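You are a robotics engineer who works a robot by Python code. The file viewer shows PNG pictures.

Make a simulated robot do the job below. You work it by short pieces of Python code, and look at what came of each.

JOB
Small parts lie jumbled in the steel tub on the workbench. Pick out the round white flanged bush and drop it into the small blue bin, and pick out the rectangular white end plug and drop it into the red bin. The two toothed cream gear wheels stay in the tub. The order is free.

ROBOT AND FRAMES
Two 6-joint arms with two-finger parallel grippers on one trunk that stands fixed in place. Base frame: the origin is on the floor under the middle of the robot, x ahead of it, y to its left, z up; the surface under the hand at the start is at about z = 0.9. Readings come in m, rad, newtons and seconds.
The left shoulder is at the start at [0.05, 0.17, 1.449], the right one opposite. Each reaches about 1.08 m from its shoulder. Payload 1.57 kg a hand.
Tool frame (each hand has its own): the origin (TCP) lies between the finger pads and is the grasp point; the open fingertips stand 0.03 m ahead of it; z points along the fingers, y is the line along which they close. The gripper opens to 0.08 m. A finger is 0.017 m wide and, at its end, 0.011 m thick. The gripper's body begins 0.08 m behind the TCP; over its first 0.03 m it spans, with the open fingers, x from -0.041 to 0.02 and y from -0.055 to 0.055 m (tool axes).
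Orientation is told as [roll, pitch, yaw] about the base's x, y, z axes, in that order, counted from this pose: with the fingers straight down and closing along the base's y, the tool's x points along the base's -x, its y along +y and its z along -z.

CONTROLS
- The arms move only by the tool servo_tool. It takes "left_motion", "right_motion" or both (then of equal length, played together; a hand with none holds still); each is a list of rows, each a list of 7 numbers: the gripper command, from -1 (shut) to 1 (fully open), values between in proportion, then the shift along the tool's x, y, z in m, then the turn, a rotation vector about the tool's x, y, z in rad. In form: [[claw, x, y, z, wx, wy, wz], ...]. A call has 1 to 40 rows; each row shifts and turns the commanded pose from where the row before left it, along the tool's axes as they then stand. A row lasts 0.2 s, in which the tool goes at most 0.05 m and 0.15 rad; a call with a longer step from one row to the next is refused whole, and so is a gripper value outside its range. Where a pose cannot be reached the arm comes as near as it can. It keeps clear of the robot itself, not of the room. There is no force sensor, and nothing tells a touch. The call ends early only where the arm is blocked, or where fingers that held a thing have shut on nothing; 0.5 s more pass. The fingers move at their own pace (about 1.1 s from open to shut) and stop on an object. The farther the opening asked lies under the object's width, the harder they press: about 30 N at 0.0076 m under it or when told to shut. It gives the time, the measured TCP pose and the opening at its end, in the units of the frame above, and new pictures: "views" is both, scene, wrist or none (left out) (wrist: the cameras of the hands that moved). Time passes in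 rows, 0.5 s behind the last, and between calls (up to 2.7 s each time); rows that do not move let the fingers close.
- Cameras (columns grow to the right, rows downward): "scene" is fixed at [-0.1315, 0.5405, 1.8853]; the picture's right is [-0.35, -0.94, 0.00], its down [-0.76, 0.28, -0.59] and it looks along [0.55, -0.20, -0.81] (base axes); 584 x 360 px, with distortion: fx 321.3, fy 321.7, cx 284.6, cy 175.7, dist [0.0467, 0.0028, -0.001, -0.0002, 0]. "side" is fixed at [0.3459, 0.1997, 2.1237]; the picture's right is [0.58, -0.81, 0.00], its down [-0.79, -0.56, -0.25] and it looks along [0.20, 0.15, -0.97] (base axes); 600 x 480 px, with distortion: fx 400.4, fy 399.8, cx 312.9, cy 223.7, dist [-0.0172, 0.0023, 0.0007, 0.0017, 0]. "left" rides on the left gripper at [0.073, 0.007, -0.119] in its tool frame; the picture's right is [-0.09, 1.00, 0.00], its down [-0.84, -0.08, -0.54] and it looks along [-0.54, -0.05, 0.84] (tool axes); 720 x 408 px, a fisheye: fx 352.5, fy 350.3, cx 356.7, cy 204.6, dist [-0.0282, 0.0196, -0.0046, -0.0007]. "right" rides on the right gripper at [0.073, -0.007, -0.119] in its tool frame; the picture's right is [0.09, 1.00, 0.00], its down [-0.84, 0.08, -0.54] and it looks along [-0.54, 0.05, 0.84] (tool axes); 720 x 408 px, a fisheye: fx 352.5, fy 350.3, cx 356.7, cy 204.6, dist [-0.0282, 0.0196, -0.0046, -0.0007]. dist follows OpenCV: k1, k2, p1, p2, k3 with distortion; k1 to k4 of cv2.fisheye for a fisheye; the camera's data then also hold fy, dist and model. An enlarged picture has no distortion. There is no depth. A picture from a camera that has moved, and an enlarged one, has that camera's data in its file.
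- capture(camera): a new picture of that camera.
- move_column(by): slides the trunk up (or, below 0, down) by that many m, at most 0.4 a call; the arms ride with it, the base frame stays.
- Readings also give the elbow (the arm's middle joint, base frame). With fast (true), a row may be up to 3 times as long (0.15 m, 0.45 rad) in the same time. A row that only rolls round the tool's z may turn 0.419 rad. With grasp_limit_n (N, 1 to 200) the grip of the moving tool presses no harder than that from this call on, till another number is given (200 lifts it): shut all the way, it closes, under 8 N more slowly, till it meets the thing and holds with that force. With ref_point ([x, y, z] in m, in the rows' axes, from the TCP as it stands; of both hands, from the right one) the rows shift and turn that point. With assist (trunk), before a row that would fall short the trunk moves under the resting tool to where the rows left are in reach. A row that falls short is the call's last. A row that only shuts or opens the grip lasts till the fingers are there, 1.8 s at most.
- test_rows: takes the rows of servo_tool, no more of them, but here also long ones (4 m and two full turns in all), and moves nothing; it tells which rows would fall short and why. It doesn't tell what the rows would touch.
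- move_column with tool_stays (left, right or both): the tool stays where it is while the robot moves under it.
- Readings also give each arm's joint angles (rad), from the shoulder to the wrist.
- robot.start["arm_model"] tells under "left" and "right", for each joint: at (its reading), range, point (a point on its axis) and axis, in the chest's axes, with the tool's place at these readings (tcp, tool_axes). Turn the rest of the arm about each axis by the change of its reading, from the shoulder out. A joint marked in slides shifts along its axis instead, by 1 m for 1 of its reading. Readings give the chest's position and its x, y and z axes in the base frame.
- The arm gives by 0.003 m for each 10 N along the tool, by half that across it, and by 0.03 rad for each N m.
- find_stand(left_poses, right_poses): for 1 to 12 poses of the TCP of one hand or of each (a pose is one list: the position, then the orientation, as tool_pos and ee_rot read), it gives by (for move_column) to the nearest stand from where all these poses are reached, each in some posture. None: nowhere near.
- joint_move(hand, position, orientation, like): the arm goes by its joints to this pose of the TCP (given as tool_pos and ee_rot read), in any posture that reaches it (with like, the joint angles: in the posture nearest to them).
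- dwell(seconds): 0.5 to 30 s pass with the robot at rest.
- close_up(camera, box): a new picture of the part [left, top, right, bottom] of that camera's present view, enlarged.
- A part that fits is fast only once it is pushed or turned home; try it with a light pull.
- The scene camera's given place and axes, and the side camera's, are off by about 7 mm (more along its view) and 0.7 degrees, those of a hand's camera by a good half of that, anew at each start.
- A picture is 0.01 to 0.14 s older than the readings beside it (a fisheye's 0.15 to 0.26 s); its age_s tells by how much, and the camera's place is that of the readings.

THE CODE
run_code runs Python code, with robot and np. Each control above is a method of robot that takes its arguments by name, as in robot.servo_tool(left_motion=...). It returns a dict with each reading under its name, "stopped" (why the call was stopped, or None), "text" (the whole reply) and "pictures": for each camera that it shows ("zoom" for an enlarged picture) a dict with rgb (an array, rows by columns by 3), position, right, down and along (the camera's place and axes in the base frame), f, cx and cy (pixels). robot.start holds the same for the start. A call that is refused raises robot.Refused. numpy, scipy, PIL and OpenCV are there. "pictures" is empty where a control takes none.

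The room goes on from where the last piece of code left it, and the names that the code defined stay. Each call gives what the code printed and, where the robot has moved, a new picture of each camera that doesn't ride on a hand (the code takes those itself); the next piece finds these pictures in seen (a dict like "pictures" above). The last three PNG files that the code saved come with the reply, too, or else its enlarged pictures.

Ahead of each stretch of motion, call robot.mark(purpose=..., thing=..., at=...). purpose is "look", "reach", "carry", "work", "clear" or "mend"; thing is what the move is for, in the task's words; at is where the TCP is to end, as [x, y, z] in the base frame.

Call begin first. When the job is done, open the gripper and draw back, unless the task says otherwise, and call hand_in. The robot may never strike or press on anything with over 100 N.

Request:
begin()

```text
The code runs in /workdir/runs/start0.
time_s: 0.0
left_tool_pos: [0.0604, 0.6616, 1.2284]
left_ee_rot: [-0.001, 0.0, -0.001]
left_gripper_width: 0.0799
left_joint angles: [1.55, 0.0, 0.052, 0.038, 0.0, -1.571, -1.55]
left_elbow: [0.0594, 0.5621, 1.448]
right_tool_pos: [0.7916, -0.1682, 1.2285]
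right_ee_rot: [0.001, 0.002, 0.001]
right_gripper_width: 0.0801
right_joint angles: [0.0, 0.0, 0.148, 0.194, 0.0, -1.571, 0.0]
right_elbow: [0.693, -0.1727, 1.4468]
trunk travel left (down, up): [-0.954, 0.016]
chest position: [0.0003, 0.0014, 1.4491]
chest axes: [[1.0, 0.0, 0.0], [0.0, 1.0, -0.0007], [0.0, 0.0007, 1.0]]
at 0 s; pictures: scene, side
```

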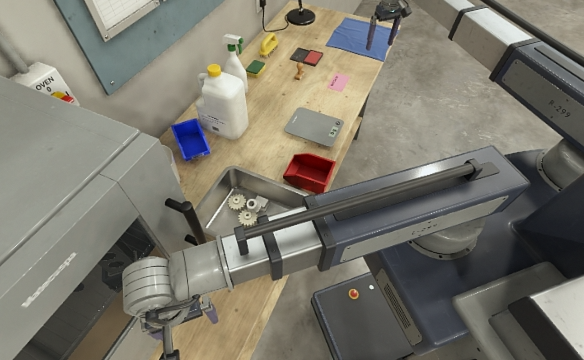

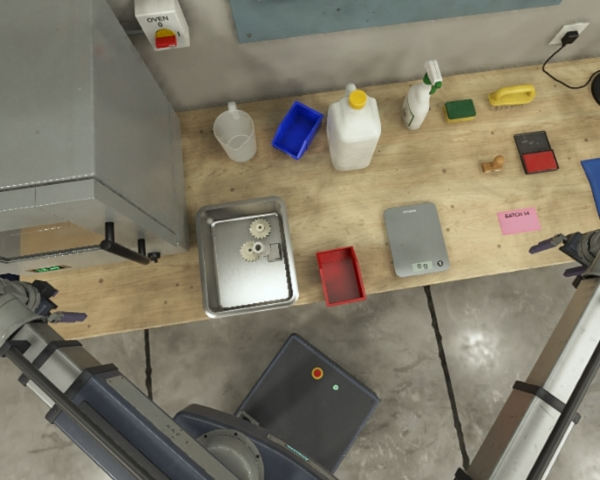

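```python
import json
from PIL import Image
print({k:v for k,v in robot.start.items() if k not in('pictures','text')})
r=robot.close_up(camera='side',box=[215,205,305,277]); Z1=r['pictures']['zoom']
print({k:v for k,v in Z1.items() if k!='rgb'},Z1['rgb'].shape)
r=robot.close_up(camera='scene',box=[200,170,300,240]); Z2=r['pictures']['zoom']
print({k:v for k,v in Z2.items() if k!='rgb'},Z2['rgb'].shape)
r=robot.close_up(camera='side',box=[150,70,400,330]); Z3=r['pictures']['zoom']
print({k:v for k,v in Z3.items() if k!='rgb'},Z3['rgb'].shape)
```

```text
{'stopped': None, 'time_s': 0.0, 'left_tool_pos': [0.0604, 0.6616, 1.2284], 'left_ee_rot': [-0.001, 0.0, -0.001], 'left_gripper_width': 0.0799, 'left_joint angles': [1.55, 0.0, 0.052, 0.038, 0.0, -1.571, -1.55], 'left_elbow': [0.0594, 0.5621, 1.448], 'right_tool_pos': [0.7916, -0.1682, 1.2285], 'right_ee_rot': [0.001, 0.002, 0.001], 'right_gripper_width': 0.0801, 'right_joint angles': [0.0, 0.0, 0.148, 0.194, 0.0, -1.571, 0.0], 'right_elbow': [0.693, -0.1727, 1.4468], 'trunk travel left (down, up)': [-0.954, 0.016], 'chest position': [0.0003, 0.0014, 1.4491], 'chest axes': [[1.0, 0.0, 0.0], [0.0, 1.0, -0.0007], [0.0, 0.0007, 1.0]], 'arm_model': {'left': {'at': [1.55003, 0.0, 0.05271, 0.03857, 0.0, -1.57097, -1.55003], 'range': [[-1.8675, 1.8675], [0.0, 0.0], [0.0, 0.24435], [0.0, 0.24435], [-2.86234, 2.86234], [-2.00713, 2.00713], [-3.00197, 3.00197]], 'point': [[0.05, 0.1691, -0.1092], [0.05, 0.169, 0.0008], [0.0569, 0.5017, 0.001], [0.0581, 0.5603, 0.0011], [0.0581, 0.5603, 0.0011], [0.0602, 0.6603, 0.0011], [0.0602, 0.6604, -0.0639]], 'axis': [[0.0, -0.0007, 1.0], [0.0, 0.0, 0.0], [0.0208, 0.9998, 0.0007], [0.0208, 0.9998, 0.0007], [-0.0208, -0.9998, -0.0007], [0.9998, -0.0208, 0.0], [0.0, -0.0006, 1.0]], 'slides': [False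, False, True, True, False, False, False], 'tcp': [0.0602, 0.6605, -0.2189], 'tool_axes': [[-1.0, 0.0, 0.0], [0.0, 1.0, 0.0006], [0.0, 0.0006, -1.0]]}, 'right': {'at': [0.0, 0.0, 0.14818, 0.19426, 0.0, -1.5708, 0.0], 'range': [[-1.8675, 1.8675], [0.0, 0.0], [0.0, 0.24435], [0.0, 0.24435], [-2.86234, 2.86234], [-2.00713, 2.00713], [-3.00197, 3.00197]], 'point': [[0.05, -0.1709, -0.1094], [0.05, -0.171, 0.0006], [0.4782, -0.171, 0.0006], [0.6926, -0.171, 0.0006], [0.6926, -0.171, 0.0006], [0.7926, -0.171, 0.0006], [0.7926, -0.171, -0.0644]], 'axis': [[0.0, 0.0007, -1.0], [0.0, 0.0, 0.0], [1.0, 0.0, 0.0], [1.0, 0.0, 0.0], [1.0, 0.0, 0.0], [0.0, -1.0, -0.0006], [0.0, 0.0006, -1.0]], 'slides': [False, False, True, True, False, False, False], 'tcp': [0.7926, -0.1709, -0.2194], 'tool_axes': [[-1.0, 0.0001, 0.0], [0.0001, 1.0, 0.0006], [0.0, 0.0006, -1.0]]}}}
{'position': array([0.3459, 0.1997, 2.1237]), 'right': array([ 0.5809, -0.814 ,  0.    ]), 'down': array([-0.7879, -0.5623, -0.2512]), 'along': array([ 0.2045,  0.1459, -0.9679]), 'f': 2651.7, 'cx': 651.0, 'cy': 124.4, 'age_s': 0.108} (479, 600, 3)
{'position': array([-0.1315,  0.5405,  1.8853]), 'right': array([-0.3456, -0.9384,  0.    ]), 'down': array([-0.7605,  0.2801, -0.5858]), 'along': array([ 0.5497, -0.2024, -0.8105]), 'f': 1655.3, 'cx': 469.5, 'cy': 29.0, 'age_s': 0.098} (359, 584, 3)
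{'position': array([0.3459, 0.1997, 2.1237]), 'right': array([ 0.5809, -0.814 ,  0.    ]), 'down': array([-0.7879, -0.5623, -0.2512]), 'along': array([ 0.2045,  0.1459, -0.9679]), 'f': 731.5, 'cx': 370.4, 'cy': 283.3, 'age_s': 0.108} (479, 600, 3)
at 0 s; pictures: 002_zoom.png, 003_zoom.png, 004_zoom.png
```

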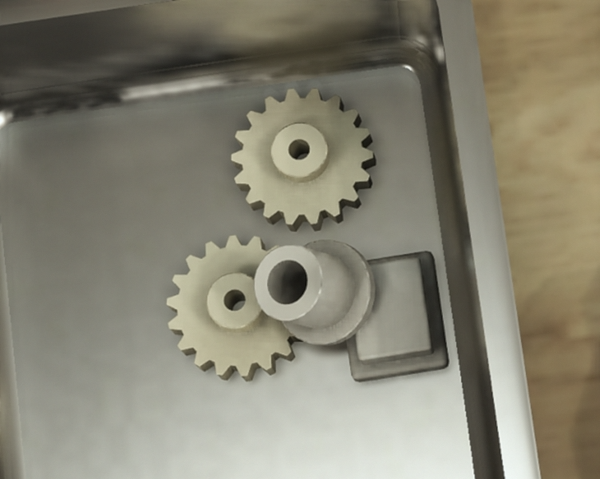

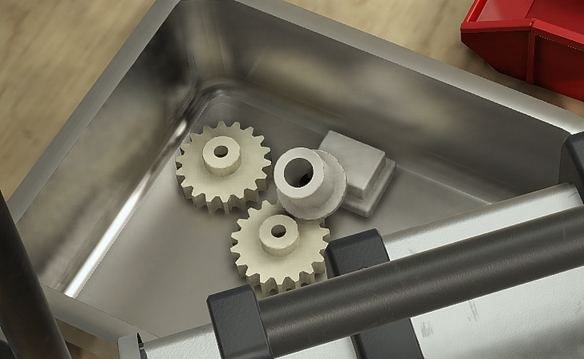

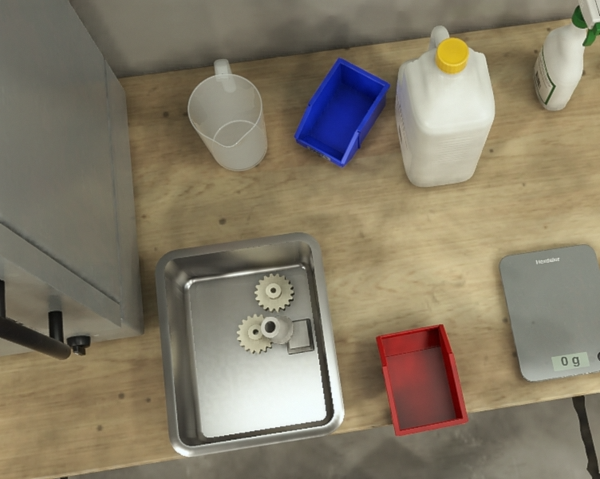

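```python
import cv2
def ray(P,u,v):
    if 'dist' in P and P.get('dist') is not None:
        K=np.array([[P['f'],0,P['cx']],[0,P.get('fy',P['f']),P['cy']],[0,0,1.]])
        pt=np.array([[[u,v]]],float)
        if 'fish' in str(P.get('model','')):
            x,y=cv2.fisheye.undistortPoints(pt,K,np.array(P['dist'],float))[0,0]
        else:
            x,y=cv2.undistortPoints(pt,K,np.array(P['dist'],float))[0,0]
    else:
        x=(u-P['cx'])/P['f']; y=(v-P['cy'])/P['f']
    d=x*np.array(P['right'])+y*np.array(P['down'])+np.array(P['along'])
    return np.array(P['position']),d/np.linalg.norm(d)
def tri(*obs):
    A=np.zeros((3,3));b=np.zeros(3);rs=[]
    for P,u,v in obs:
        o,d=ray(P,u,v);M=np.eye(3)-np.outer(d,d);A+=M;b+=M@o;rs.append((o,M))
    p=np.linalg.solve(A,b)
    return p,[float(np.linalg.norm(M@(p-o))) for o,M in rs]
def onz(P,u,v,z):
    o,d=ray(P,u,v);return o+d*(z-o[2])/d[2]
np.set_printoptions(precision=4,suppress=True)
S=robot.start['pictures'];print({k:v for k,v in S['side'].items() if k!='rgb'})
print('gear1 hub',tri((Z1,298.5,149),(Z2,221,151.5)))
print('gear2 hub',tri((Z1,234,299.5),(Z2,278.5,231)))
print('bush top',tri((Z1,287.5,282),(Z2,298.5,173)))
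print('plug top corner',tri((Z1,419,258),(Z2,330,130)))
print('plug top corner',tri((Z1,431,349),(Z2,385,153)))
print('plug top corner',tri((Z1,360,359),(Z2,361,193)))
print('plug flange corner',tri((Z1,448,367),(Z2,396,164)))
print('plug flange corner',tri((Z1,353,381),(Z2,368,213)))
Z4=robot.close_up(camera='scene',box=[150,100,350,250])['pictures']['zoom']
Z5=robot.close_up(camera='side',box=[0,150,220,330])['pictures']['zoom']
Z6=robot.close_up(camera='scene',box=[90,110,260,300])['pictures']['zoom']
```

```text
{'position': array([0.3459, 0.1997, 2.1237]), 'right': array([ 0.5809, -0.814 ,  0.    ]), 'down': array([-0.7879, -0.5623, -0.2512]), 'along': array([ 0.2045,  0.1459, -0.9679]), 'f': 400.4, 'cx': 312.9, 'cy': 223.7, 'fy': 399.8, 'dist': array([-0.0172,  0.0023,  0.0007,  0.0017,  0.    ]), 'model': 'radial', 'age_s': 0.108}
gear1 hub (array([0.4904, 0.5011, 0.92  ]), [0.008228696872223508, 0.008228696872223183])
gear2 hub (array([0.4163, 0.4816, 0.9219]), [0.008075485761186324, 0.008075485761186298])
bush top (array([0.4346, 0.4593, 0.9547]), [0.007889832446960825, 0.007889832446960869])
plug top corner (array([0.4819, 0.4252, 0.9182]), [0.00759298225290211, 0.007592982252902286])
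plug top corner (array([0.451 , 0.3953, 0.9182]), [0.007472326027837148, 0.007472326027837253])
plug top corner (array([0.4287, 0.4199, 0.9144]), [0.0073176968173794205, 0.0073176968173794535])
plug flange corner (array([0.4508, 0.3876, 0.8992]), [0.006866319414997151, 0.006866319414997028])
plug flange corner (array([0.4195, 0.4187, 0.9017]), [0.00736779655615547, 0.007367796556155279])
at 0 s; pictures: 005_zoom.png, 006_zoom.png, 007_zoom.png
```

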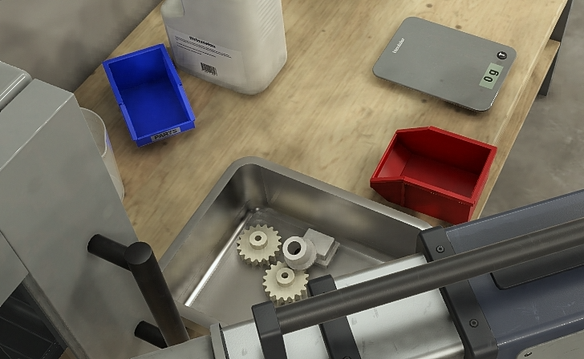

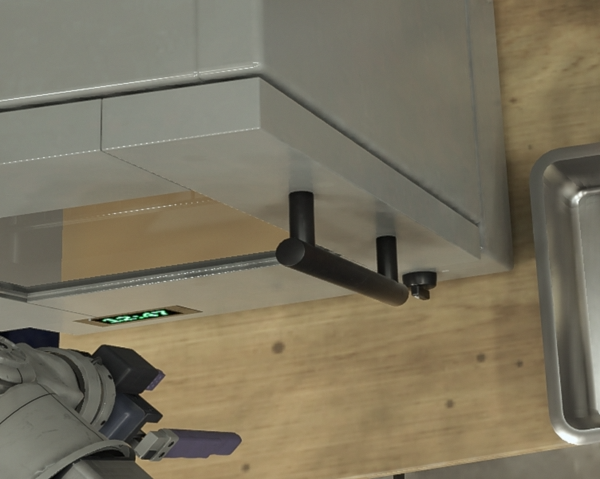

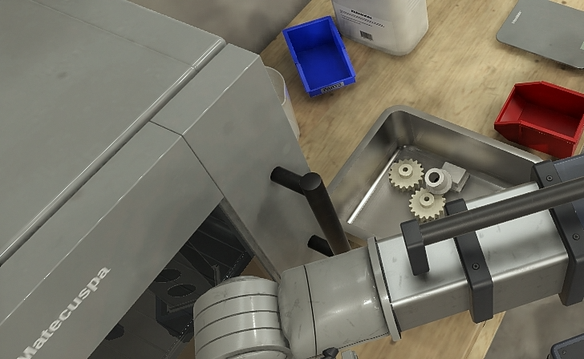

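```python
print('handle top',tri((Z5,290,252),(Z6,311,181)))
print('oven corner',tri((Z5,260,128),(Z6,183,133)))
print('oven corner2',tri((Z5,260,77),(Z6,260,55)))
print('oven bottom',onz(Z5,511,268,0.9),onz(Z3,122,80,0.9))
print('blue',tri((Z3,339,59),(Z4,103,62)),tri((Z3,389,85),(Z4,163,44)),tri((Z3,343,166),(Z4,195,125)),tri((Z3,295,139),(Z4,135,146)),sep='\n')
print('red',tri((Z3,377,336),(Z4,370,181)),tri((Z3,443,324),(Z4,397,130)),tri((Z3,467,421),(Z4,497,147)),tri((Z3,396,435),(Z4,473,204)),sep='\n')
print('tub corner',tri((Z3,312,237),(Z4,243,157)))
for p in [(160,257),(312,237),(343,424),(177,453)]: print('rim',onz(Z3,*p,0.99))
for p in [(187,282),(304,265),(328,417),(205,437)]: print('floor',onz(Z3,*p,0.90))
print('jug cap',tri((S['side'],357,98),(S['scene'],214,69)))
print('cup',onz(Z3,225,112,1.03),onz(Z3,242,145,0.9))
print('bench edge',onz(S['side'],80,340,0.9),onz(S['side'],570,263,0.9))
for h in('left','right'):
    r=robot.capture(camera=h);P=r['pictures'][h];print({k:v for k,v in P.items() if k!='rgb'});Image.fromarray(P['rgb']).save(h+'.png')
```

```text
handle top (array([0.2326, 0.6148, 1.3553]), [0.008514379118910788, 0.008514379118910865])
oven corner (array([0.2987, 0.7029, 1.3844]), [0.011196446379190147, 0.01119644637918994])
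oven corner2 (array([0.3196, 0.6324, 1.4696]), [0.022749846049169322, 0.02274984604916949])
oven bottom [0.3082 0.6485 0.9   ] [0.6541 0.9881 0.9   ]
blue
(array([0.8935, 0.655 , 0.9552]), [0.008116675551710719, 0.008116675551710598])
(array([0.9038, 0.5527, 0.9531]), [0.00863468155591334, 0.008634681555913322])
(array([0.7457, 0.5406, 0.9094]), [0.008681841432671642, 0.008681841432671823])
(array([0.7383, 0.642 , 0.9072]), [0.009388835986404345, 0.009388835986404356])
red
(array([0.5275, 0.3124, 0.9247]), [0.007784787604252215, 0.007784787604252315])
(array([0.609 , 0.2353, 0.9223]), [0.0069246363430967295, 0.006924636343096791])
(array([0.4941, 0.1173, 0.9622]), [0.006492142271825697, 0.006492142271825857])
(array([0.4119, 0.1951, 0.9612]), [0.006842155107650384, 0.00684215510765041])
tub corner (array([0.5903, 0.4873, 0.9873]), [0.007330867590616195, 0.00733086759061613])
rim [0.4236 0.6729 0.99  ]
rim [0.5936 0.4932 0.99  ]
rim [0.3807 0.2758 0.99  ]
rim [0.2002 0.4545 0.99  ]
floor [0.4221 0.6436 0.9   ]
floor [0.5641 0.4973 0.9   ]
floor [0.3783 0.3087 0.9   ]
floor [0.2351 0.4536 0.9   ]
jug cap (array([0.8967, 0.4426, 1.1661]), [0.00929069256439416, 0.009290692564394198])
cup [0.675  0.7283 1.03  ] [0.6803 0.725  0.9   ]
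bench edge [-0.0861  0.7393  0.9   ] [ 0.9638 -0.3353  0.9   ]
{'position': array([-0.0141,  0.668 ,  1.3458]), 'right': array([0.0923, 0.9957, 0.0006]), 'down': array([ 0.8371, -0.078 ,  0.5413]), 'along': array([ 0.5391, -0.0495, -0.8408]), 'f': 352.5, 'cx': 356.7, 'cy': 204.6, 'fy': 350.3, 'dist': array([-0.0282,  0.0196, -0.0046, -0.0007]), 'model': 'fisheye', 'age_s': 0.219}
{'position': array([ 0.7197, -0.1772,  1.3469]), 'right': array([-0.0916,  0.9958, -0.0003]), 'down': array([0.8366, 0.0771, 0.5424]), 'along': array([ 0.5401,  0.0495, -0.8401]), 'f': 352.5, 'cx': 356.7, 'cy': 204.6, 'fy': 350.3, 'dist': array([-0.0282,  0.0196, -0.0046, -0.0007]), 'model': 'fisheye', 'age_s': 0.169}
at 0 s; pictures: left.png, right.png
```

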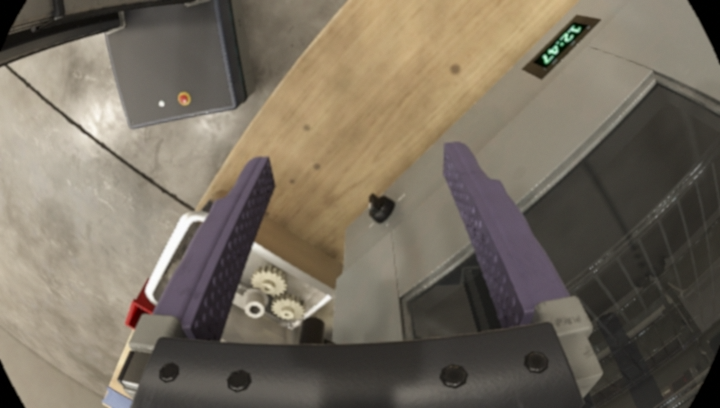

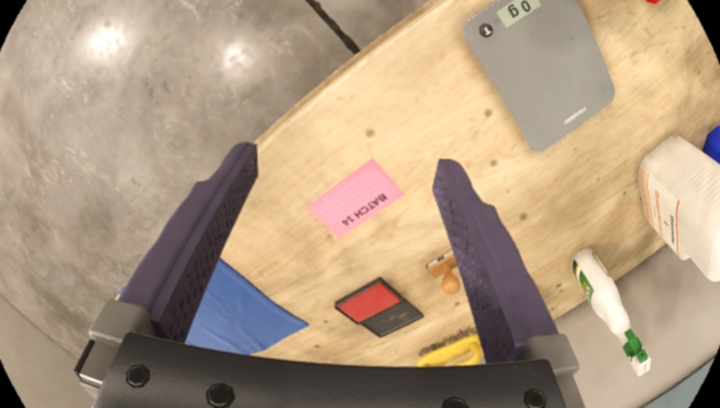

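```python
Z7=robot.close_up(camera='scene',box=[100,230,260,360])['pictures']['zoom']
Z8=robot.close_up(camera='side',box=[0,230,130,380])['pictures']['zoom']
Z9=robot.close_up(camera='scene',box=[340,0,450,70])['pictures']['zoom']
for rows in ([[1,0,0,0.02,0,0,0]],[[1,0,0,0.05,0,0,0]]*4):
    print(robot.test_rows(left_motion=rows)['text'])
    print(robot.test_rows(left_motion=rows,right_motion=rows)['text'])
print(robot.find_stand(left_poses=[[0.44,0.45,0.95,0,0,0.6]])['text'])
print(robot.find_stand(left_poses=[[0.82,0.6,1.0,0,0,0.6]])['text'])
```

```text
left hand would fall short: row 1 (row 1: the arm can't take that pose from this posture; short by 0.02 m and 0.0 rad; no clear posture reaches the last pose from here; with assist the robot looks for a place from which the rows are in reach)
left hand would fall short: row 1 (row 1: the arm can't take that pose from this posture; short by 0.02 m and 0.0 rad; no clear posture reaches the last pose from here; with assist the robot looks for a place from which the rows are in reach)
right hand would fall short: row 1 (row 1: the arm can't take that pose from this posture; short by 0.02 m and 0.0 rad; no clear posture reaches the last pose from here; with assist the robot looks for a place from which the rows are in reach)
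left hand would fall short: row 1, 2, 3, 4 (row 1: the arm can't take that pose from this posture; short by 0.05 m and 0.0 rad; the last pose is in reach with the trunk moved by -0.2 m; with assist the robot looks for a place from which the rows are in reach)
left hand would fall short: row 1, 2, 3, 4 (row 1: the arm can't take that pose from this posture; short by 0.05 m and 0.0 rad; the last pose is in reach with the trunk moved by -0.2 m; with assist the robot looks for a place from which the rows are in reach)
right hand would fall short: row 1, 2, 3, 4 (row 1: the arm can't take that pose from this posture; short by 0.05 m and 0.0 rad; the last pose is in reach with the trunk moved by -0.2 m; with assist the robot looks for a place from which the rows are in reach)
by: None
by: None
at 0 s; pictures: scene, side, 010_zoom.png, 011_zoom.png, 012_zoom.png
```

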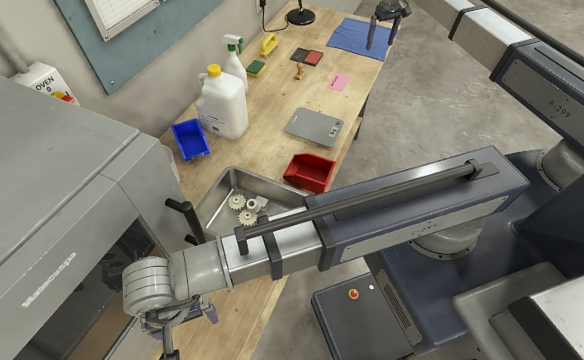

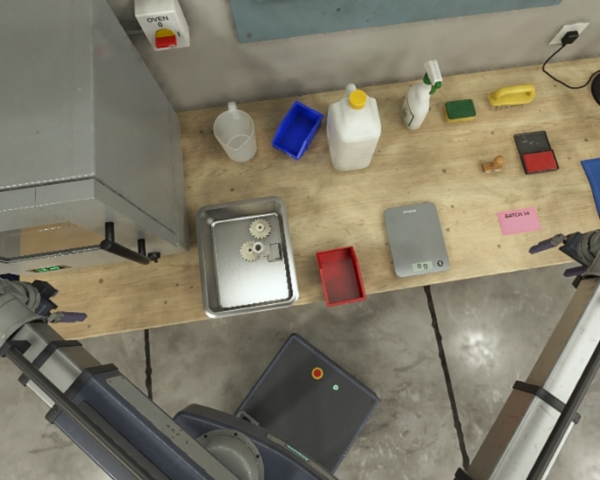

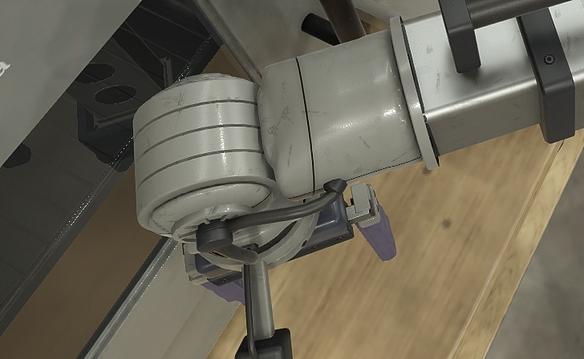

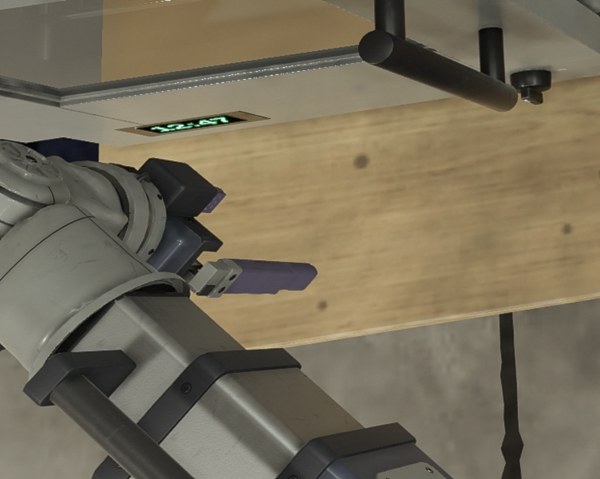

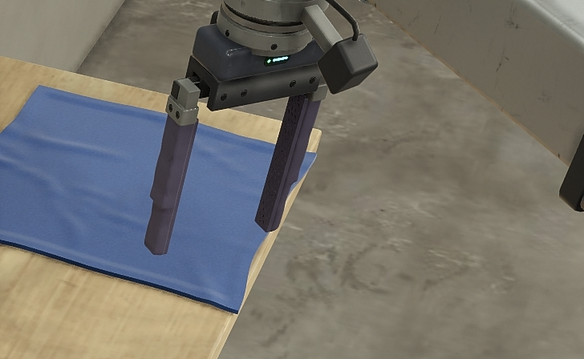

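```python
L1=robot.close_up(camera='left',box=[205,260,335,335])['pictures']['zoom']
print({k:v for k,v in L1.items() if k!='rgb'},L1['rgb'].shape)
Z10=robot.close_up(camera='side',box=[490,190,600,290])['pictures']['zoom']
Z11=robot.close_up(camera='scene',box=[275,40,395,155])['pictures']['zoom']
```

```text
{'position': array([-0.0141,  0.668 ,  1.3458]), 'right': array([0.0923, 0.9957, 0.0006]), 'down': array([ 0.8371, -0.078 ,  0.5413]), 'along': array([ 0.5391, -0.0495, -0.8408]), 'f': 1689.3, 'cx': 824.8, 'cy': -131.8, 'age_s': 0.219} (720, 720, 3)
at 0 s; pictures: 020_zoom.png, 021_zoom.png, 022_zoom.png
```

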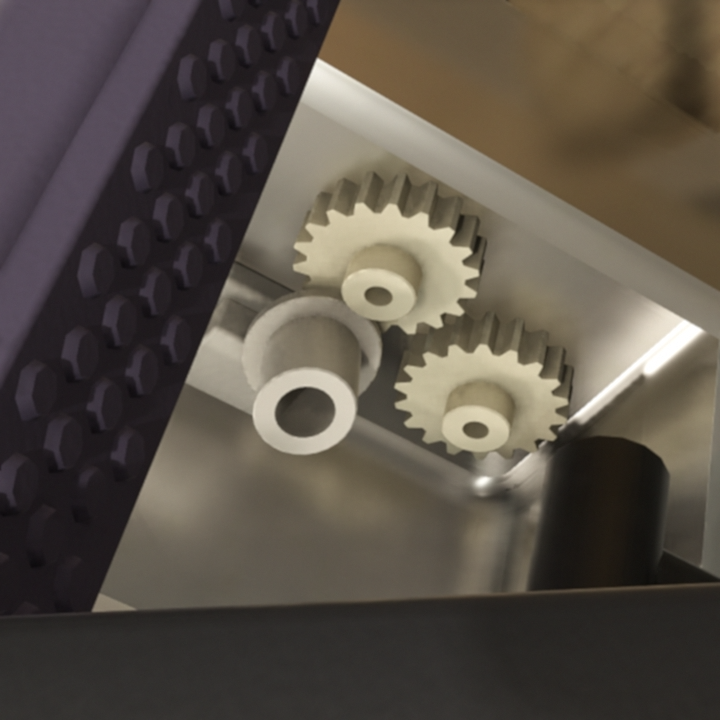

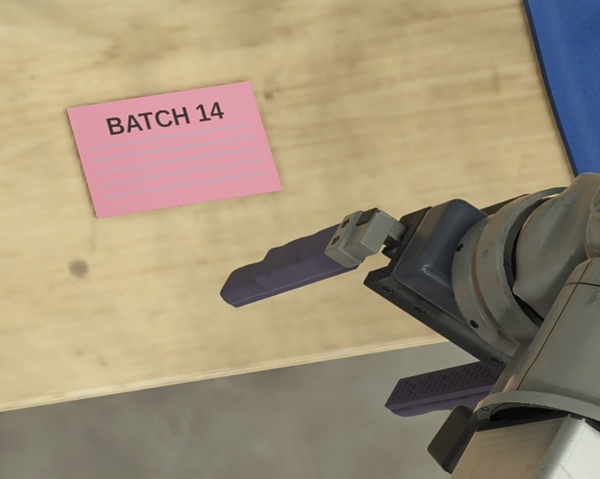

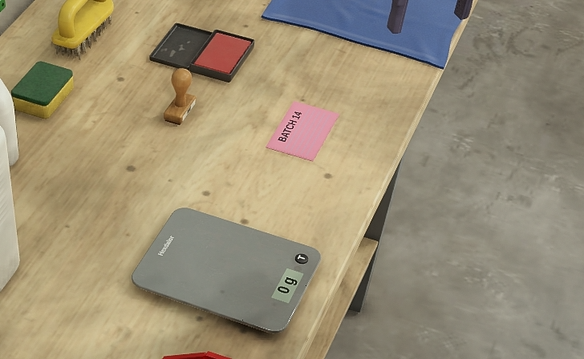

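```python
R1=robot.close_up(camera='right',box=[270,145,440,245])['pictures']['zoom']
print({k:v for k,v in R1.items() if k!='rgb'},R1['rgb'].shape)
```

```text
{'position': array([ 0.7197, -0.1772,  1.3469]), 'right': array([-0.0916,  0.9958, -0.0003]), 'down': array([0.8366, 0.0771, 0.5424]), 'along': array([ 0.5401,  0.0495, -0.8401]), 'f': 1445.3, 'cx': 367.3, 'cy': 401.5, 'age_s': 0.169} (720, 720, 3)
at 0 s; pictures: 023_zoom.png
```

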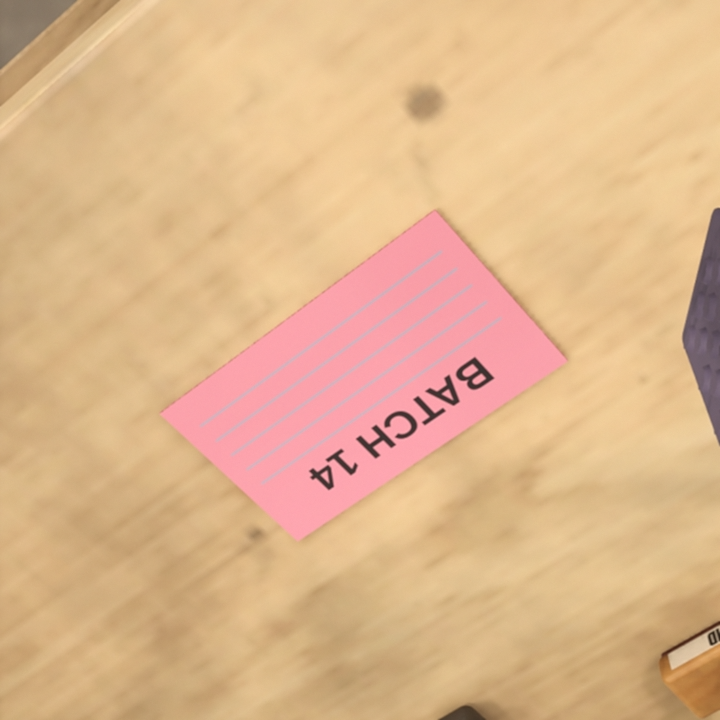

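```python
from scipy.optimize import least_squares
from scipy.spatial.transform import Rotation as Rot
L0=robot.capture(camera='left')['pictures']['left'];R0=robot.capture(camera='right')['pictures']['right']
for P in (Z1,Z3,Z5,Z8,Z10,S['side']):P['cam']='side'
for P in (Z2,Z4,Z6,Z7,Z9,Z11,S['scene']):P['cam']='scene'
for P in (L0,L1):P['cam']='left'
for P in (R0,R1):P['cam']='right'
cams=['side','scene','left','right']
OBS={
'g1':[(Z1,298.5,149),(Z2,221,151.5),(L1,475,429)],
'g2':[(Z1,234,299.5),(Z2,278.5,231),(L1,378,296)],
'bush':[(Z1,287.5,282),(Z2,298.5,173),(L1,305,411)],
'bushfl':[(Z1,323.5,292),(Z2,310.5,183),(L1,312,358)],
'pt1':[(Z1,419,258),(Z2,330,130)],'pt2':[(Z1,431,349),(Z2,385,153)],'pt3':[(Z1,360,359),(Z2,361,193)],
'pf2':[(Z1,448,367),(Z2,396,164)],'pf3':[(Z1,353,381),(Z2,368,213)],
'n1':[(Z10,68,108),(Z11,266,147),(R1,567,360)],'n2':[(Z10,248,81),(Z11,295,100),(R1,301,541)],
'n3':[(Z10,282,190),(Z11,339,113),(R1,161,412)],'n4':[(Z10,97,218),(Z11,312,161),(R1,436,209)],
'knot':[(Z10,79,268),(Z11,329,176),(R1,424,102)],
'handle':[(Z5,290,252),(Z6,311,181),(Z8,376,47)],
'b1':[(Z3,339,59),(Z4,103,62)],'b2':[(Z3,389,85),(Z4,163,44)],'b3':[(Z3,343,166),(Z4,195,125)],'b4':[(Z3,295,139),(Z4,135,146)],
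'r1':[(Z3,377,336),(Z4,370,181)],'r2':[(Z3,443,324),(Z4,397,130)],'r3':[(Z3,467,421),(Z4,497,147)],'r4':[(Z3,396,435),(Z4,473,204)],
'tub':[(Z3,312,237),(Z4,243,157)],
'jug':[(S['side'],357,98),(S['scene'],214,69)],
'ftR+':[(Z10,228,298),(Z9,156,251),(R0,446,160)],'ftR-':[(Z10,394,408),(Z9,267,227),(R0,246,144)],
'ftL-':[(Z8,311,276),(L0,260,158)],'ftL+':[(L0,455,143)],
}
KN={'ftR+':[0.7916,-0.1682+0.044,1.1985],'ftR-':[0.7916,-0.1682-0.044,1.1985],'ftL-':[0.0604,0.6616-0.044,1.1984],'ftL+':[0.0604,0.6616+0.044,1.1984]}
def camM(P): return np.array([P['right'],P['down'],P['along']]).T
def cray(P,u,v,c):
    o,d=ray(P,u,v);M=camM(P)
    return o+M@c[:3], M@Rot.from_rotvec(c[3:]).apply(np.linalg.solve(M,d))
def bundle():
    names=list(OBS)
    pre={n:[(cams.index(P['cam']),np.array(P['position']),camM(P),np.linalg.solve(camM(P),ray(P,u,v)[1]),P['f']) for P,u,v in OBS[n]] for n in names}
    x0=np.r_[np.zeros(24),np.concatenate([KN[n] if n in KN else tri(*OBS[n])[0] for n in names])]
    def res(x):
        C=x[:24].reshape(4,6);X=x[24:].reshape(-1,3);out=[]
        Rs=Rot.from_rotvec(C[:,3:]).as_matrix()
        for i in range(4):
            s=1 if i<2 else .55
            out+=list(C[i,:3]/(np.array([.004,.004,.007])*s))+list(C[i,3:]/(0.007*s))
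        for n,p in zip(names,X):
            for i,o,M,dl,f in pre[n]:
                oo=o+M@C[i,:3];d=M@Rs[i]@dl;w=p-oo;D=np.linalg.norm(w)
                sg=np.hypot(1.5/f,0.0008/D)
                if n in KN: sg=np.hypot(sg,0.002/D)
                out+=list(np.cross(d,w/D)/sg)
            if n in KN: out+=list((p-KN[n])/0.002)
        return np.array(out)
    s=least_squares(res,x0,loss='soft_l1',f_scale=2,x_scale=0.01)
    return dict(zip(cams,s.x[:24].reshape(4,6))),dict(zip(names,s.x[24:].reshape(-1,3))),s.cost
CC,X,c=bundle();print(c)
for k in CC:print(k,CC[k])
for k in X:print(k,X[k])
def conz(P,u,v,z):
    o,d=cray(P,u,v,CC[P['cam']]);return o+d*(z-o[2])/d[2]
```

```text
17.497872116312475
side [ 0.0017  0.0023 -0.0016 -0.0019  0.0057 -0.013 ]
scene [-0.0003 -0.0014 -0.0051  0.012  -0.0019 -0.0062]
left [ 0.0006  0.0055  0.0034 -0.0024  0.0011 -0.0006]
right [0.0033 0.0017 0.0057 0.0014 0.0011 0.0001]
g1 [0.4924 0.4932 0.934 ]
g2 [0.4196 0.4736 0.9342]
bush [0.4377 0.4517 0.9669]
bushfl [0.4467 0.4432 0.9355]
pt1 [0.485  0.418  0.9322]
pt2 [0.4548 0.3881 0.9316]
pt3 [0.4326 0.4122 0.9272]
pf2 [0.4547 0.3801 0.9128]
pf3 [0.4235 0.4109 0.9144]
n1 [ 0.9832 -0.0776  0.9008]
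n2 [ 1.0714 -0.1666  0.9032]
n3 [ 1.0196 -0.2217  0.8994]
n4 [ 0.9294 -0.131   0.8994]
knot [ 0.893  -0.1391  0.8976]
handle [0.2338 0.6087 1.3597]
b1 [0.8859 0.6484 0.9769]
b2 [0.8971 0.5475 0.9756]
b3 [0.7429 0.5341 0.9292]
b4 [0.7345 0.6343 0.9264]
r1 [0.5311 0.3063 0.9405]
r2 [0.6119 0.2308 0.9408]
r3 [0.4997 0.1125 0.9784]
r4 [0.4179 0.1887 0.9745]
tub [0.5906 0.4809 1.0029]
jug [0.8903 0.4406 1.1863]
ftR+ [ 0.7905 -0.1244  1.1979]
ftR- [ 0.7899 -0.2152  1.1988]
ftL- [0.0598 0.6171 1.1979]
ftL+ [0.0593 0.7067 1.1982]
at 0 s; pictures: none, as the robot has not moved
```

```python
AM=robot.start['arm_model']
def fk(h,q):
    m=AM[h];T=np.eye(4)
    for i in range(7):
        d=q[i]-m['at'][i];a=np.array(m['axis'][i]);n=np.linalg.norm(a)
        if n==0: continue
        a=a/n;E=np.eye(4)
        if m['slides'][i]:E[:3,3]=a*d
        else:
            R=Rot.from_rotvec(a*d).as_matrix();p=np.array(m['point'][i]);E[:3,:3]=R;E[:3,3]=p-R@p
        T=T@E
    T0=np.eye(4);T0[:3,:3]=Rot.from_matrix(np.array(m['tool_axes']).T).as_matrix();T0[:3,3]=m['tcp']
    return T@T0
OFF={h:np.array(robot.start[h+'_tool_pos'])-np.array(AM[h]['tcp']) for h in AM}
def rows_from(Ts,g):
    out=[]
    for i in range(1,len(Ts)):
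        D=np.linalg.inv(Ts[i-1])@Ts[i]
        gi=g if np.isscalar(g) else g[i]
        out.append([float(gi)]+[float(v) for v in np.r_[D[:3,3],Rot.from_matrix(D[:3,:3]).as_rotvec()]])
    return out
SH=np.array([0.05,0.169])+OFF['left'][:2]
q0=np.array(AM['left']['at']);r0=np.linalg.norm(np.array(robot.start['left_tool_pos'][:2])-SH);RB=r0-q0[2]-q0[3]
print(OFF,r0,RB)
def qL(th,r,pit,yaw): # pit>0: fingers lean outward
    s=(r-RB)/2;return np.array([th,0,s,s,0,-1.5708+pit,yaw-th])
def TL(c):
    T=fk('left',qL(*c));T[:3,3]+=OFF['left'];return T
def polar(x,y): d=np.array([x,y])-SH;return np.arctan2(d[1],d[0]),np.linalg.norm(d)
def ss(t,a=0,b=1): t=np.clip((t-a)/(b-a),0,1);return t*t*(3-2*t)
thB,rB=polar(0.4417,0.4479);yawB=np.radians(-43.5);print(np.degrees(thB),rB)
N=24;path=[]
for t in np.linspace(0,1,N+1):
    th=q0[0]+(thB-q0[0])*ss(t,0.03,1)
    r=r0+(0.404-r0)*ss(t,0,0.36)+(rB-0.404)*ss(t,0.58,1)
    pit=-0.36*(ss(t,0.0,0.4)-ss(t,0.52,0.97))
    path.append((th,r,pit,yawB*ss(t,0.2,1)))
# clearance model of the hand (tool frame)
pts=[[x,y,z] for x in np.linspace(-.045,.03,6) for y in np.linspace(-.058,.058,9) for z in(-.08,-.095,-.11)]
pts+=[[x,y,z] for x in(-.01,.01) for y in(-.056,.056) for z in np.linspace(-.08,.03,8)]
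pts+=[[.05*np.cos(a),.05*np.sin(a),z] for a in np.linspace(0,6.28,24) for z in np.linspace(-.11,-.27,9)]
pts+=[[x,y,z] for x in(.06,.10) for y in(-.015,.03) for z in(-.105,-.15)]
pts=np.array(pts);H=X['handle']
oc=conz(Z5,260,128,1.39);oc2=conz(Z5,0,162,1.39);print(oc,oc2)
e=(oc2-oc)[:2];e/=np.linalg.norm(e);nn=np.array([e[1],-e[0]])
for c in path:
    T=TL(c);W=pts@T[:3,:3].T+T[:3,3]
    dh=np.hypot(np.maximum(np.linalg.norm(W[:,:2]-H[:2],axis=1)-.012,0),np.maximum(W[:,2]-H[2]-.005,0)).min()
    a=(W[:,:2]-oc[:2])@e;b=(W[:,:2]-oc[:2])@nn
    do=np.hypot(np.minimum(a,0),np.minimum(b,0)).min()
    print(np.array(c),T[:3,3],round(dh,3),round(do,3))
rowsL=rows_from([TL(c) for c in path],1)
qr=np.array(AM['right']['at']);TsR=[]
for t in np.linspace(0,1,N+1):
    q=qr.copy();q[2:4]-=0.085*ss(t);TsR.append(fk('right',q))
rowsR=rows_from(TsR,1)
A=np.array(rowsL);print(np.linalg.norm(A[:,1:4],axis=1).max(),np.linalg.norm(A[:,4:],axis=1).max())
print(robot.test_rows(left_motion=rowsL,right_motion=rowsR)['text'])
```

```text
{'left': array([0.0002, 0.0011, 1.4473]), 'right': array([-0.001 ,  0.0027,  1.4479])} 0.49160582787432444 0.40032582787432447
35.358694101090435 0.48004696645224204
[0.2928 0.6747 1.39  ] [0.1631 0.8075 1.39  ]
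[ 1.55    0.4916 -0.     -0.    ] [0.0604 0.6616 1.2284] 0.116 0.103
[ 1.5496  0.4884 -0.0109 -0.    ] [0.0605 0.656  1.2284] 0.116 0.106
[ 1.5419  0.4797 -0.0404 -0.    ] [0.0638 0.6408 1.2286] 0.112 0.112
[ 1.5249  0.4673 -0.0835 -0.    ] [0.0708 0.6186 1.2291] 0.102 0.119
[ 1.4997  0.4527 -0.1354 -0.    ] [0.0802 0.592  1.2304] 0.091 0.126
[ 1.467   0.4375 -0.1912 -0.0002] [0.0912 0.5637 1.2323] 0.08 0.133
[ 1.4278  0.4235 -0.2461 -0.0085] [0.1029 0.5363 1.2349] 0.07 0.132
[ 1.383   0.4123 -0.2951 -0.0276] [0.1152 0.5123 1.2378] 0.055 0.128
[ 1.3334  0.4054 -0.3333 -0.0562] [0.1286 0.4942 1.2404] 0.045 0.121
[ 1.2799  0.404  -0.356  -0.0931] [0.144  0.4837 1.242 ] 0.037 0.11
[ 1.2235  0.404  -0.36   -0.1369] [0.1613 0.4771 1.2423] 0.037 0.1
[ 1.165   0.404  -0.36   -0.1864] [0.179  0.4701 1.2423] 0.037 0.093
[ 1.1052  0.404  -0.36   -0.2402] [0.1967 0.4619 1.2423] 0.041 0.092
[ 1.0451  0.404  -0.3576 -0.2972] [0.2142 0.453  1.2421] 0.05 0.097
[ 0.9857  0.404  -0.3406 -0.3559] [0.2327 0.4457 1.2409] 0.059 0.107
[ 0.9276  0.4064 -0.3103 -0.4152] [0.2536 0.4416 1.2387] 0.061 0.119
[ 0.8719  0.4124 -0.2702 -0.4736] [0.2776 0.4409 1.2362] 0.055 0.133
[ 0.8194  0.421  -0.2236 -0.5301] [0.3042 0.4421 1.2337] 0.059 0.137
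[ 0.7711  0.4313 -0.174  -0.5831] [0.3321 0.4442 1.2316] 0.072 0.133
[ 0.7277  0.4425 -0.1248 -0.6316] [0.36   0.4463 1.23  ] 0.09 0.134
[ 0.6903  0.4536 -0.0794 -0.6741] [0.3864 0.4479 1.2289] 0.11 0.14
[ 0.6596  0.4638 -0.0414 -0.7094] [0.4094 0.4489 1.2284] 0.127 0.149
[ 0.6366  0.4723 -0.014  -0.7362] [0.4274 0.4491 1.2283] 0.139 0.158
[ 0.6221  0.478  -0.0007 -0.7533] [0.4384 0.4486 1.2283] 0.147 0.165
[ 0.6171  0.48   -0.     -0.7592] [0.4416 0.448  1.2283] 0.15 0.167
0.03039717713877981 0.07308293622266933
left hand would fall short: row 9 (row 9: joint 2, 3 at its end (1 is at the shoulder); short by 0.019 m and 0.035 rad; another posture of the arm reaches the last pose; with assist the robot looks for a place from which the rows are in reach)
at 0 s; pictures: scene, side
```

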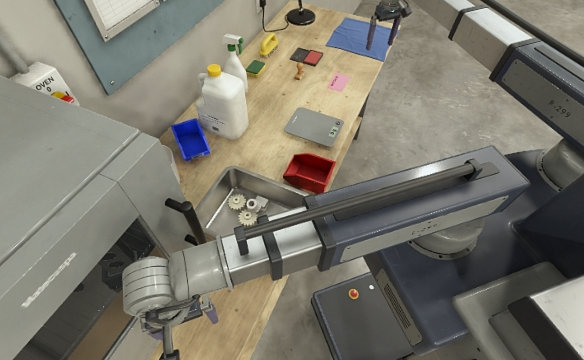

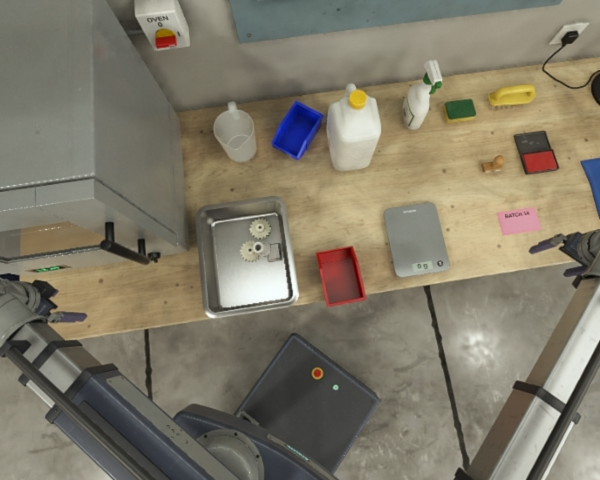

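```python
def clear(path):
    m=[]
    for c in path:
        T=TL(c);W=pts@T[:3,:3].T+T[:3,3]
        m.append(np.hypot(np.maximum(np.linalg.norm(W[:,:2]-H[:2],axis=1)-.012,0),np.maximum(W[:,2]-H[2]-.005,0)).min())
    return min(m)
def mk(rm,pm,N=24):
    return [(q0[0]+(thB-q0[0])*ss(t,0.03,1),r0+(rm-r0)*ss(t,0,0.36)+(rB-rm)*ss(t,0.58,1),-pm*(ss(t,0.0,0.38)-ss(t,0.52,0.97)),yawB*ss(t,0.2,1)) for t in np.linspace(0,1,N+1)]
for rm,pm in[(0.406,.38),(0.408,.38),(0.411,.38),(0.415,.38),(0.422,.38),(0.406,.2)]:
    p=mk(rm,pm);rl=rows_from([TL(c) for c in p],1)
    print(rm,pm,round(clear(mk(rm,pm,100)),3),robot.test_rows(left_motion=rl,right_motion=rowsR)['text'])
```

```text
0.406 0.38 0.035 every row is in reach
0.408 0.38 0.034 every row is in reach
0.411 0.38 0.031 every row is in reach
0.415 0.38 0.027 every row is in reach
0.422 0.38 0.02 every row is in reach
0.406 0.2 0.014 every row is in reach
at 0 s; pictures: scene, side
```

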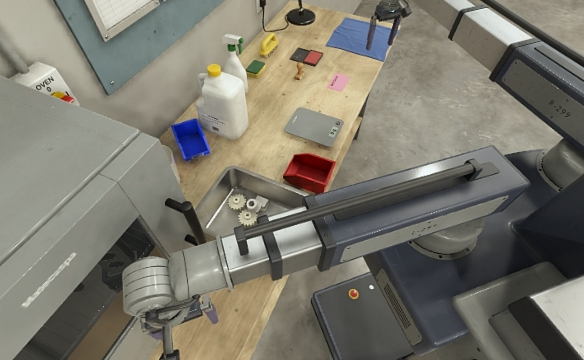

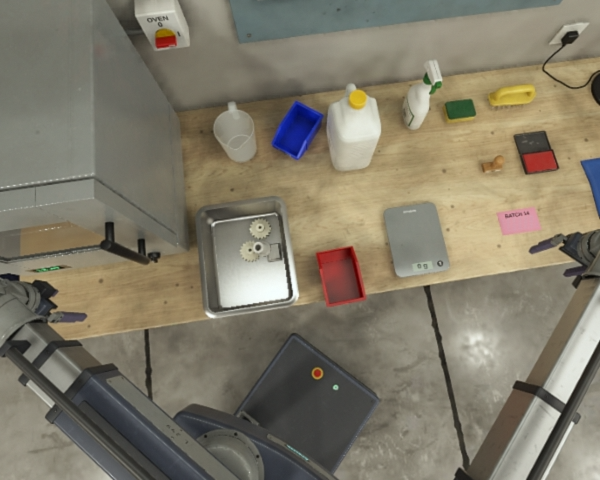

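```python
path=mk(0.408,0.38)
g=[1-0.45*ss(t,0,0.4) for t in np.linspace(0,1,25)]
rowsL=rows_from([TL(c) for c in path],g)
robot.mark(purpose='reach',thing='round white flanged bush',at=[0.4417,0.4479,0.972])
r=robot.servo_tool(left_motion=rowsL,right_motion=rowsR,views='wrist');print(r['text'])
cur=path[-1]
La=r['pictures']['left'];La['cam']='left';Image.fromarray(La['rgb']).save('left.png')
```

```text
time_s: 6.0
left_tool_pos: [0.4415, 0.4478, 1.2288]
left_ee_rot: [-0.003, 0.003, -0.76]
left_gripper_width: 0.0619
left_joint angles: [0.614, 0.0, 0.042, 0.038, -0.002, -1.573, -1.375]
left_elbow: [0.3607, 0.3898, 1.4477]
right_tool_pos: [0.6235, -0.1703, 1.2281]
right_ee_rot: [0.0, 0.002, 0.001]
right_gripper_width: 0.0801
right_joint angles: [0.0, 0.0, 0.065, 0.108, 0.0, -1.571, 0.0]
right_elbow: [0.521, -0.1717, 1.449]
left joints allow a turn about the tool's z of: [1.571, -4.363]
right joints allow a turn about the tool's z of: [2.967, -2.967]
trunk travel left (down, up): [-0.954, 0.016]
chest position: [0.0006, 0.0009, 1.4492]
chest axes: [[1.0, 0.0, -0.0002], [0.0, 1.0, -0.0004], [0.0002, 0.0004, 1.0]]
at 6 s; pictures: scene, side, left.png
```

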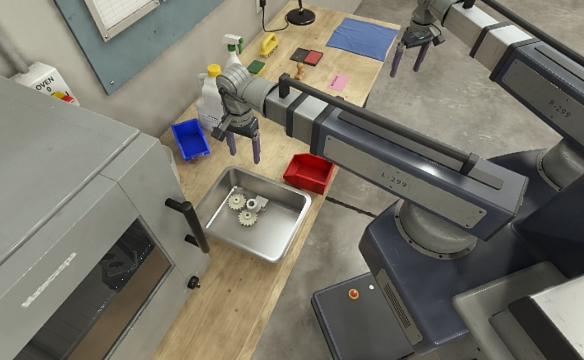

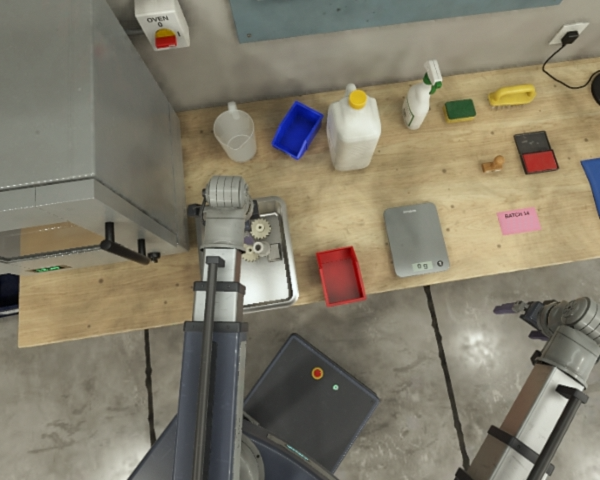

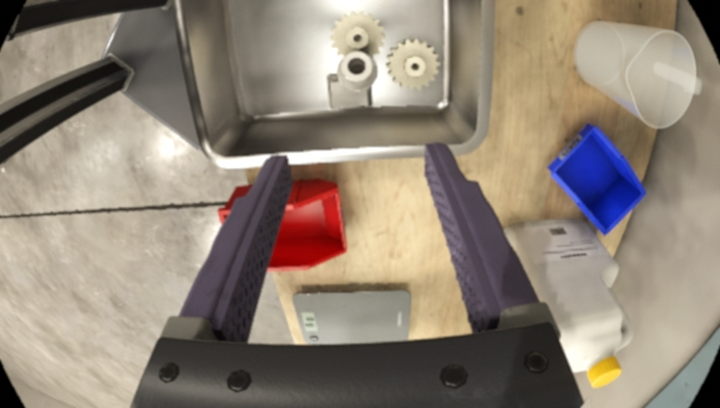

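```python
L2=robot.close_up(camera='left',box=[315,5,445,125])['pictures']['zoom'];L2['cam']='left'
L3=robot.close_up(camera='left',box=[255,110,465,200])['pictures']['zoom'];L3['cam']='left'
L4=robot.close_up(camera='left',box=[535,115,660,240])['pictures']['zoom'];L4['cam']='left'
def proj(P,p):
    c=CC[P['cam']];M=camM(P);w=np.linalg.solve(M,np.array(p)-P['position'])-c[:3]
    w=Rot.from_rotvec(c[3:]).inv().apply(w);return np.array([P['cx']+P['f']*w[0]/w[2],P['cy']+P['f']*w[1]/w[2]])
for n in('g1','g2','bush','bushfl','pt1','pt2','pt3','pf2','pf3'):print(n,proj(L2,X[n]))
for n in('b1','b2','b3','b4'):print(n,proj(L4,X[n]))
def Tmeas(r,h='left'):
    T=np.eye(4);T[:3,:3]=Rot.from_euler('xyz',r[h+'_ee_rot']).as_matrix()@np.diag([-1,1,-1]);T[:3,3]=r[h+'_tool_pos'];return T
Tm=Tmeas(r)
for y in(-.031,.031):
  for x in(-.0085,0,.0085):print(x,y,proj(L3,(Tm@[x,y,.03,1])[:3]))
```

```text
g1 [531.4134 370.9775]
g2 [237.4257 207.8831]
bush [233.9823 373.4465]
bushfl [238.6986 407.5978]
pt1 [287.6535 595.6082]
pt2 [116.9117 605.6504]
pt3 [109.3903 463.2846]
pf2 [101.6065 607.7883]
pf3 [ 80.3226 430.9146]
b1 [585.1702 414.4004]
b2 [336.2352 579.1487]
b3 [ 66.0031 343.3768]
b4 [284.8564 151.284 ]
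-0.0085 -0.031 [149.7231 425.4478]
0 -0.031 [138.5469 372.6378]
0.0085 -0.031 [126.7171 316.74  ]
-0.0085 0.031 [574.912  389.3689]
0 0.031 [575.8307 334.515 ]
0.0085 0.031 [576.8042 276.3912]
at 6 s; pictures: 037_zoom.png, 038_zoom.png, 039_zoom.png
```

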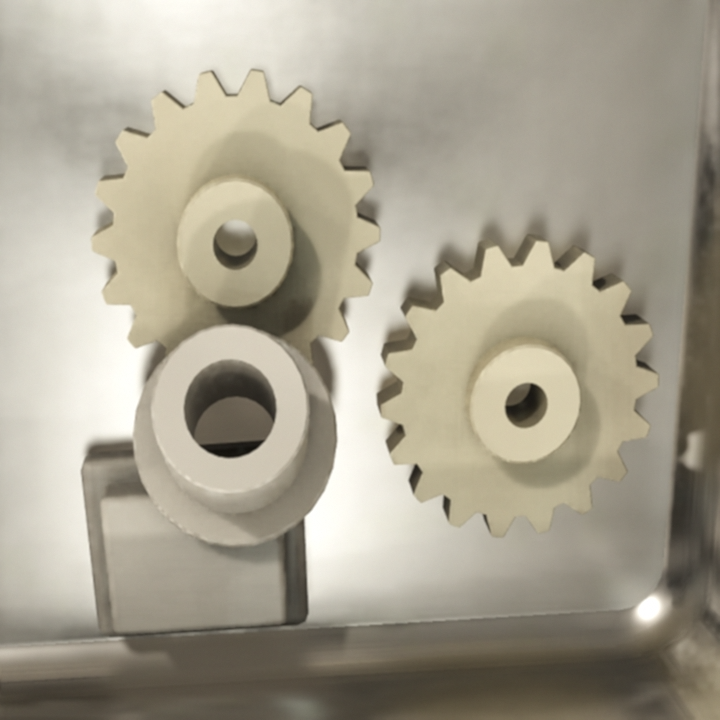

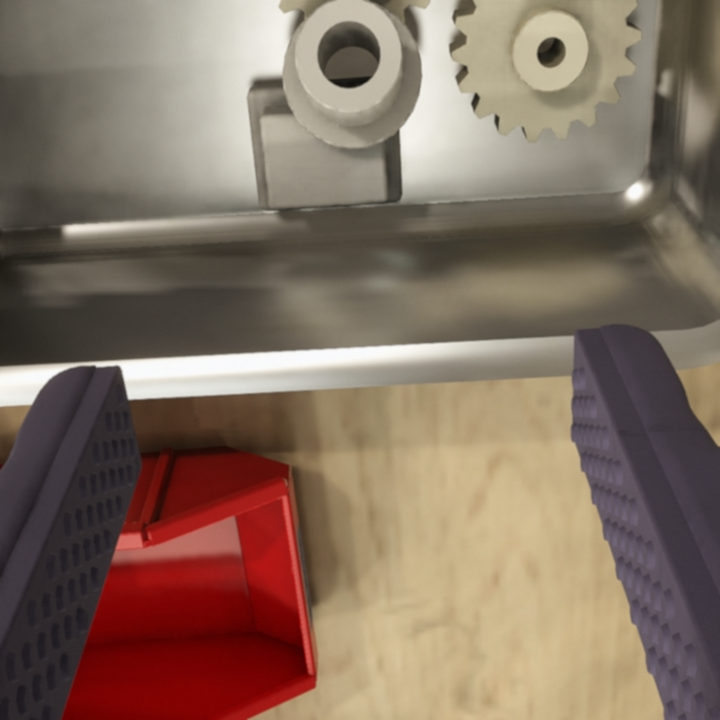

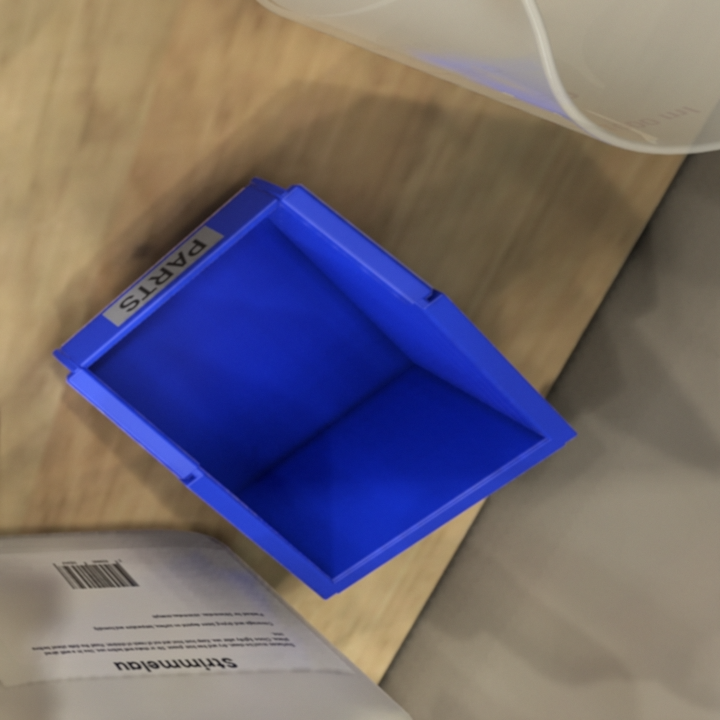

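```python
OBS['g1'].append((L2,525,404));OBS['g2'].append((L2,235,244));OBS['bush'].append((L2,230,409));OBS['bushfl'].append((L2,235,438))
OBS['pt3'].append((L2,102,497));OBS['pf3'].append((L2,82,461))
OBS['b1'].append((L4,577,433));OBS['b2'].append((L4,326,599));OBS['b3'].append((L4,66,378));OBS['b4'].append((L4,297,183))
CC,X,c=bundle();print(c)
for k in CC:print(k,CC[k])
for k in X:print(k,X[k])
ax=X['bush']-X['bushfl'];print(ax,np.degrees(np.arctan2(np.hypot(*ax[:2]),ax[2])))
gp=X['bushfl']+0.55*ax;print(gp,np.linalg.inv(Tm)@np.r_[gp,1])
for y in(-.031,.031):
  for x in(-.005,0,.005):print(x,y,proj(L3,(Tm@[x,y,.03,1])[:3]))
```

```text
33.41899298652615
side [ 0.0027  0.003  -0.0018 -0.0029  0.0065 -0.0136]
scene [ 0.0019 -0.0003 -0.004   0.0139 -0.0011 -0.0064]
left [ 0.0015  0.0021 -0.001  -0.0026 -0.0042 -0.0055]
right [ 0.002   0.0017  0.0045  0.0014  0.0001 -0.0001]
g1 [0.4921 0.4902 0.9332]
g2 [0.4192 0.4705 0.9333]
bush [0.4373 0.4486 0.9666]
bushfl [0.4461 0.44   0.9353]
pt1 [0.4844 0.4148 0.9334]
pt2 [0.4543 0.3849 0.9327]
pt3 [0.4313 0.4084 0.9305]
pf2 [0.4542 0.3769 0.914 ]
pf3 [0.4232 0.4077 0.9151]
n1 [ 0.9816 -0.0799  0.9036]
n2 [ 1.0692 -0.1685  0.9064]
n3 [ 1.0174 -0.2233  0.903 ]
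n4 [ 0.9278 -0.1331  0.9025]
knot [ 0.8916 -0.1412  0.9007]
handle [0.2334 0.6062 1.3593]
b1 [0.8842 0.6453 0.9784]
b2 [0.8946 0.5428 0.9788]
b3 [0.7385 0.5277 0.9446]
b4 [0.7304 0.629  0.9421]
r1 [0.5305 0.3033 0.9417]
r2 [0.6112 0.2278 0.9423]
r3 [0.4993 0.1097 0.9795]
r4 [0.4176 0.1858 0.9754]
tub [0.5899 0.4777 1.004 ]
jug [0.8889 0.4377 1.1875]
ftR+ [ 0.7901 -0.1259  1.1985]
ftR- [ 0.7896 -0.2172  1.1993]
ftL- [0.0588 0.6162 1.197 ]
ftL+ [0.0576 0.7072 1.1978]
[-0.0088  0.0085  0.0314] 21.303314570591105
[0.4413 0.4447 0.9525] [-0.0028 -0.0016  0.2763  1.    ]
-0.005 -0.031 [151.39   429.0087]
0 -0.031 [145.0714 398.8538]
0.005 -0.031 [138.5442 367.7034]
-0.005 0.031 [570.1239 395.4258]
0 0.031 [570.6147 364.0985]
0.005 0.031 [571.1221 331.7156]
at 6 s; pictures: none, as the robot has not moved
```

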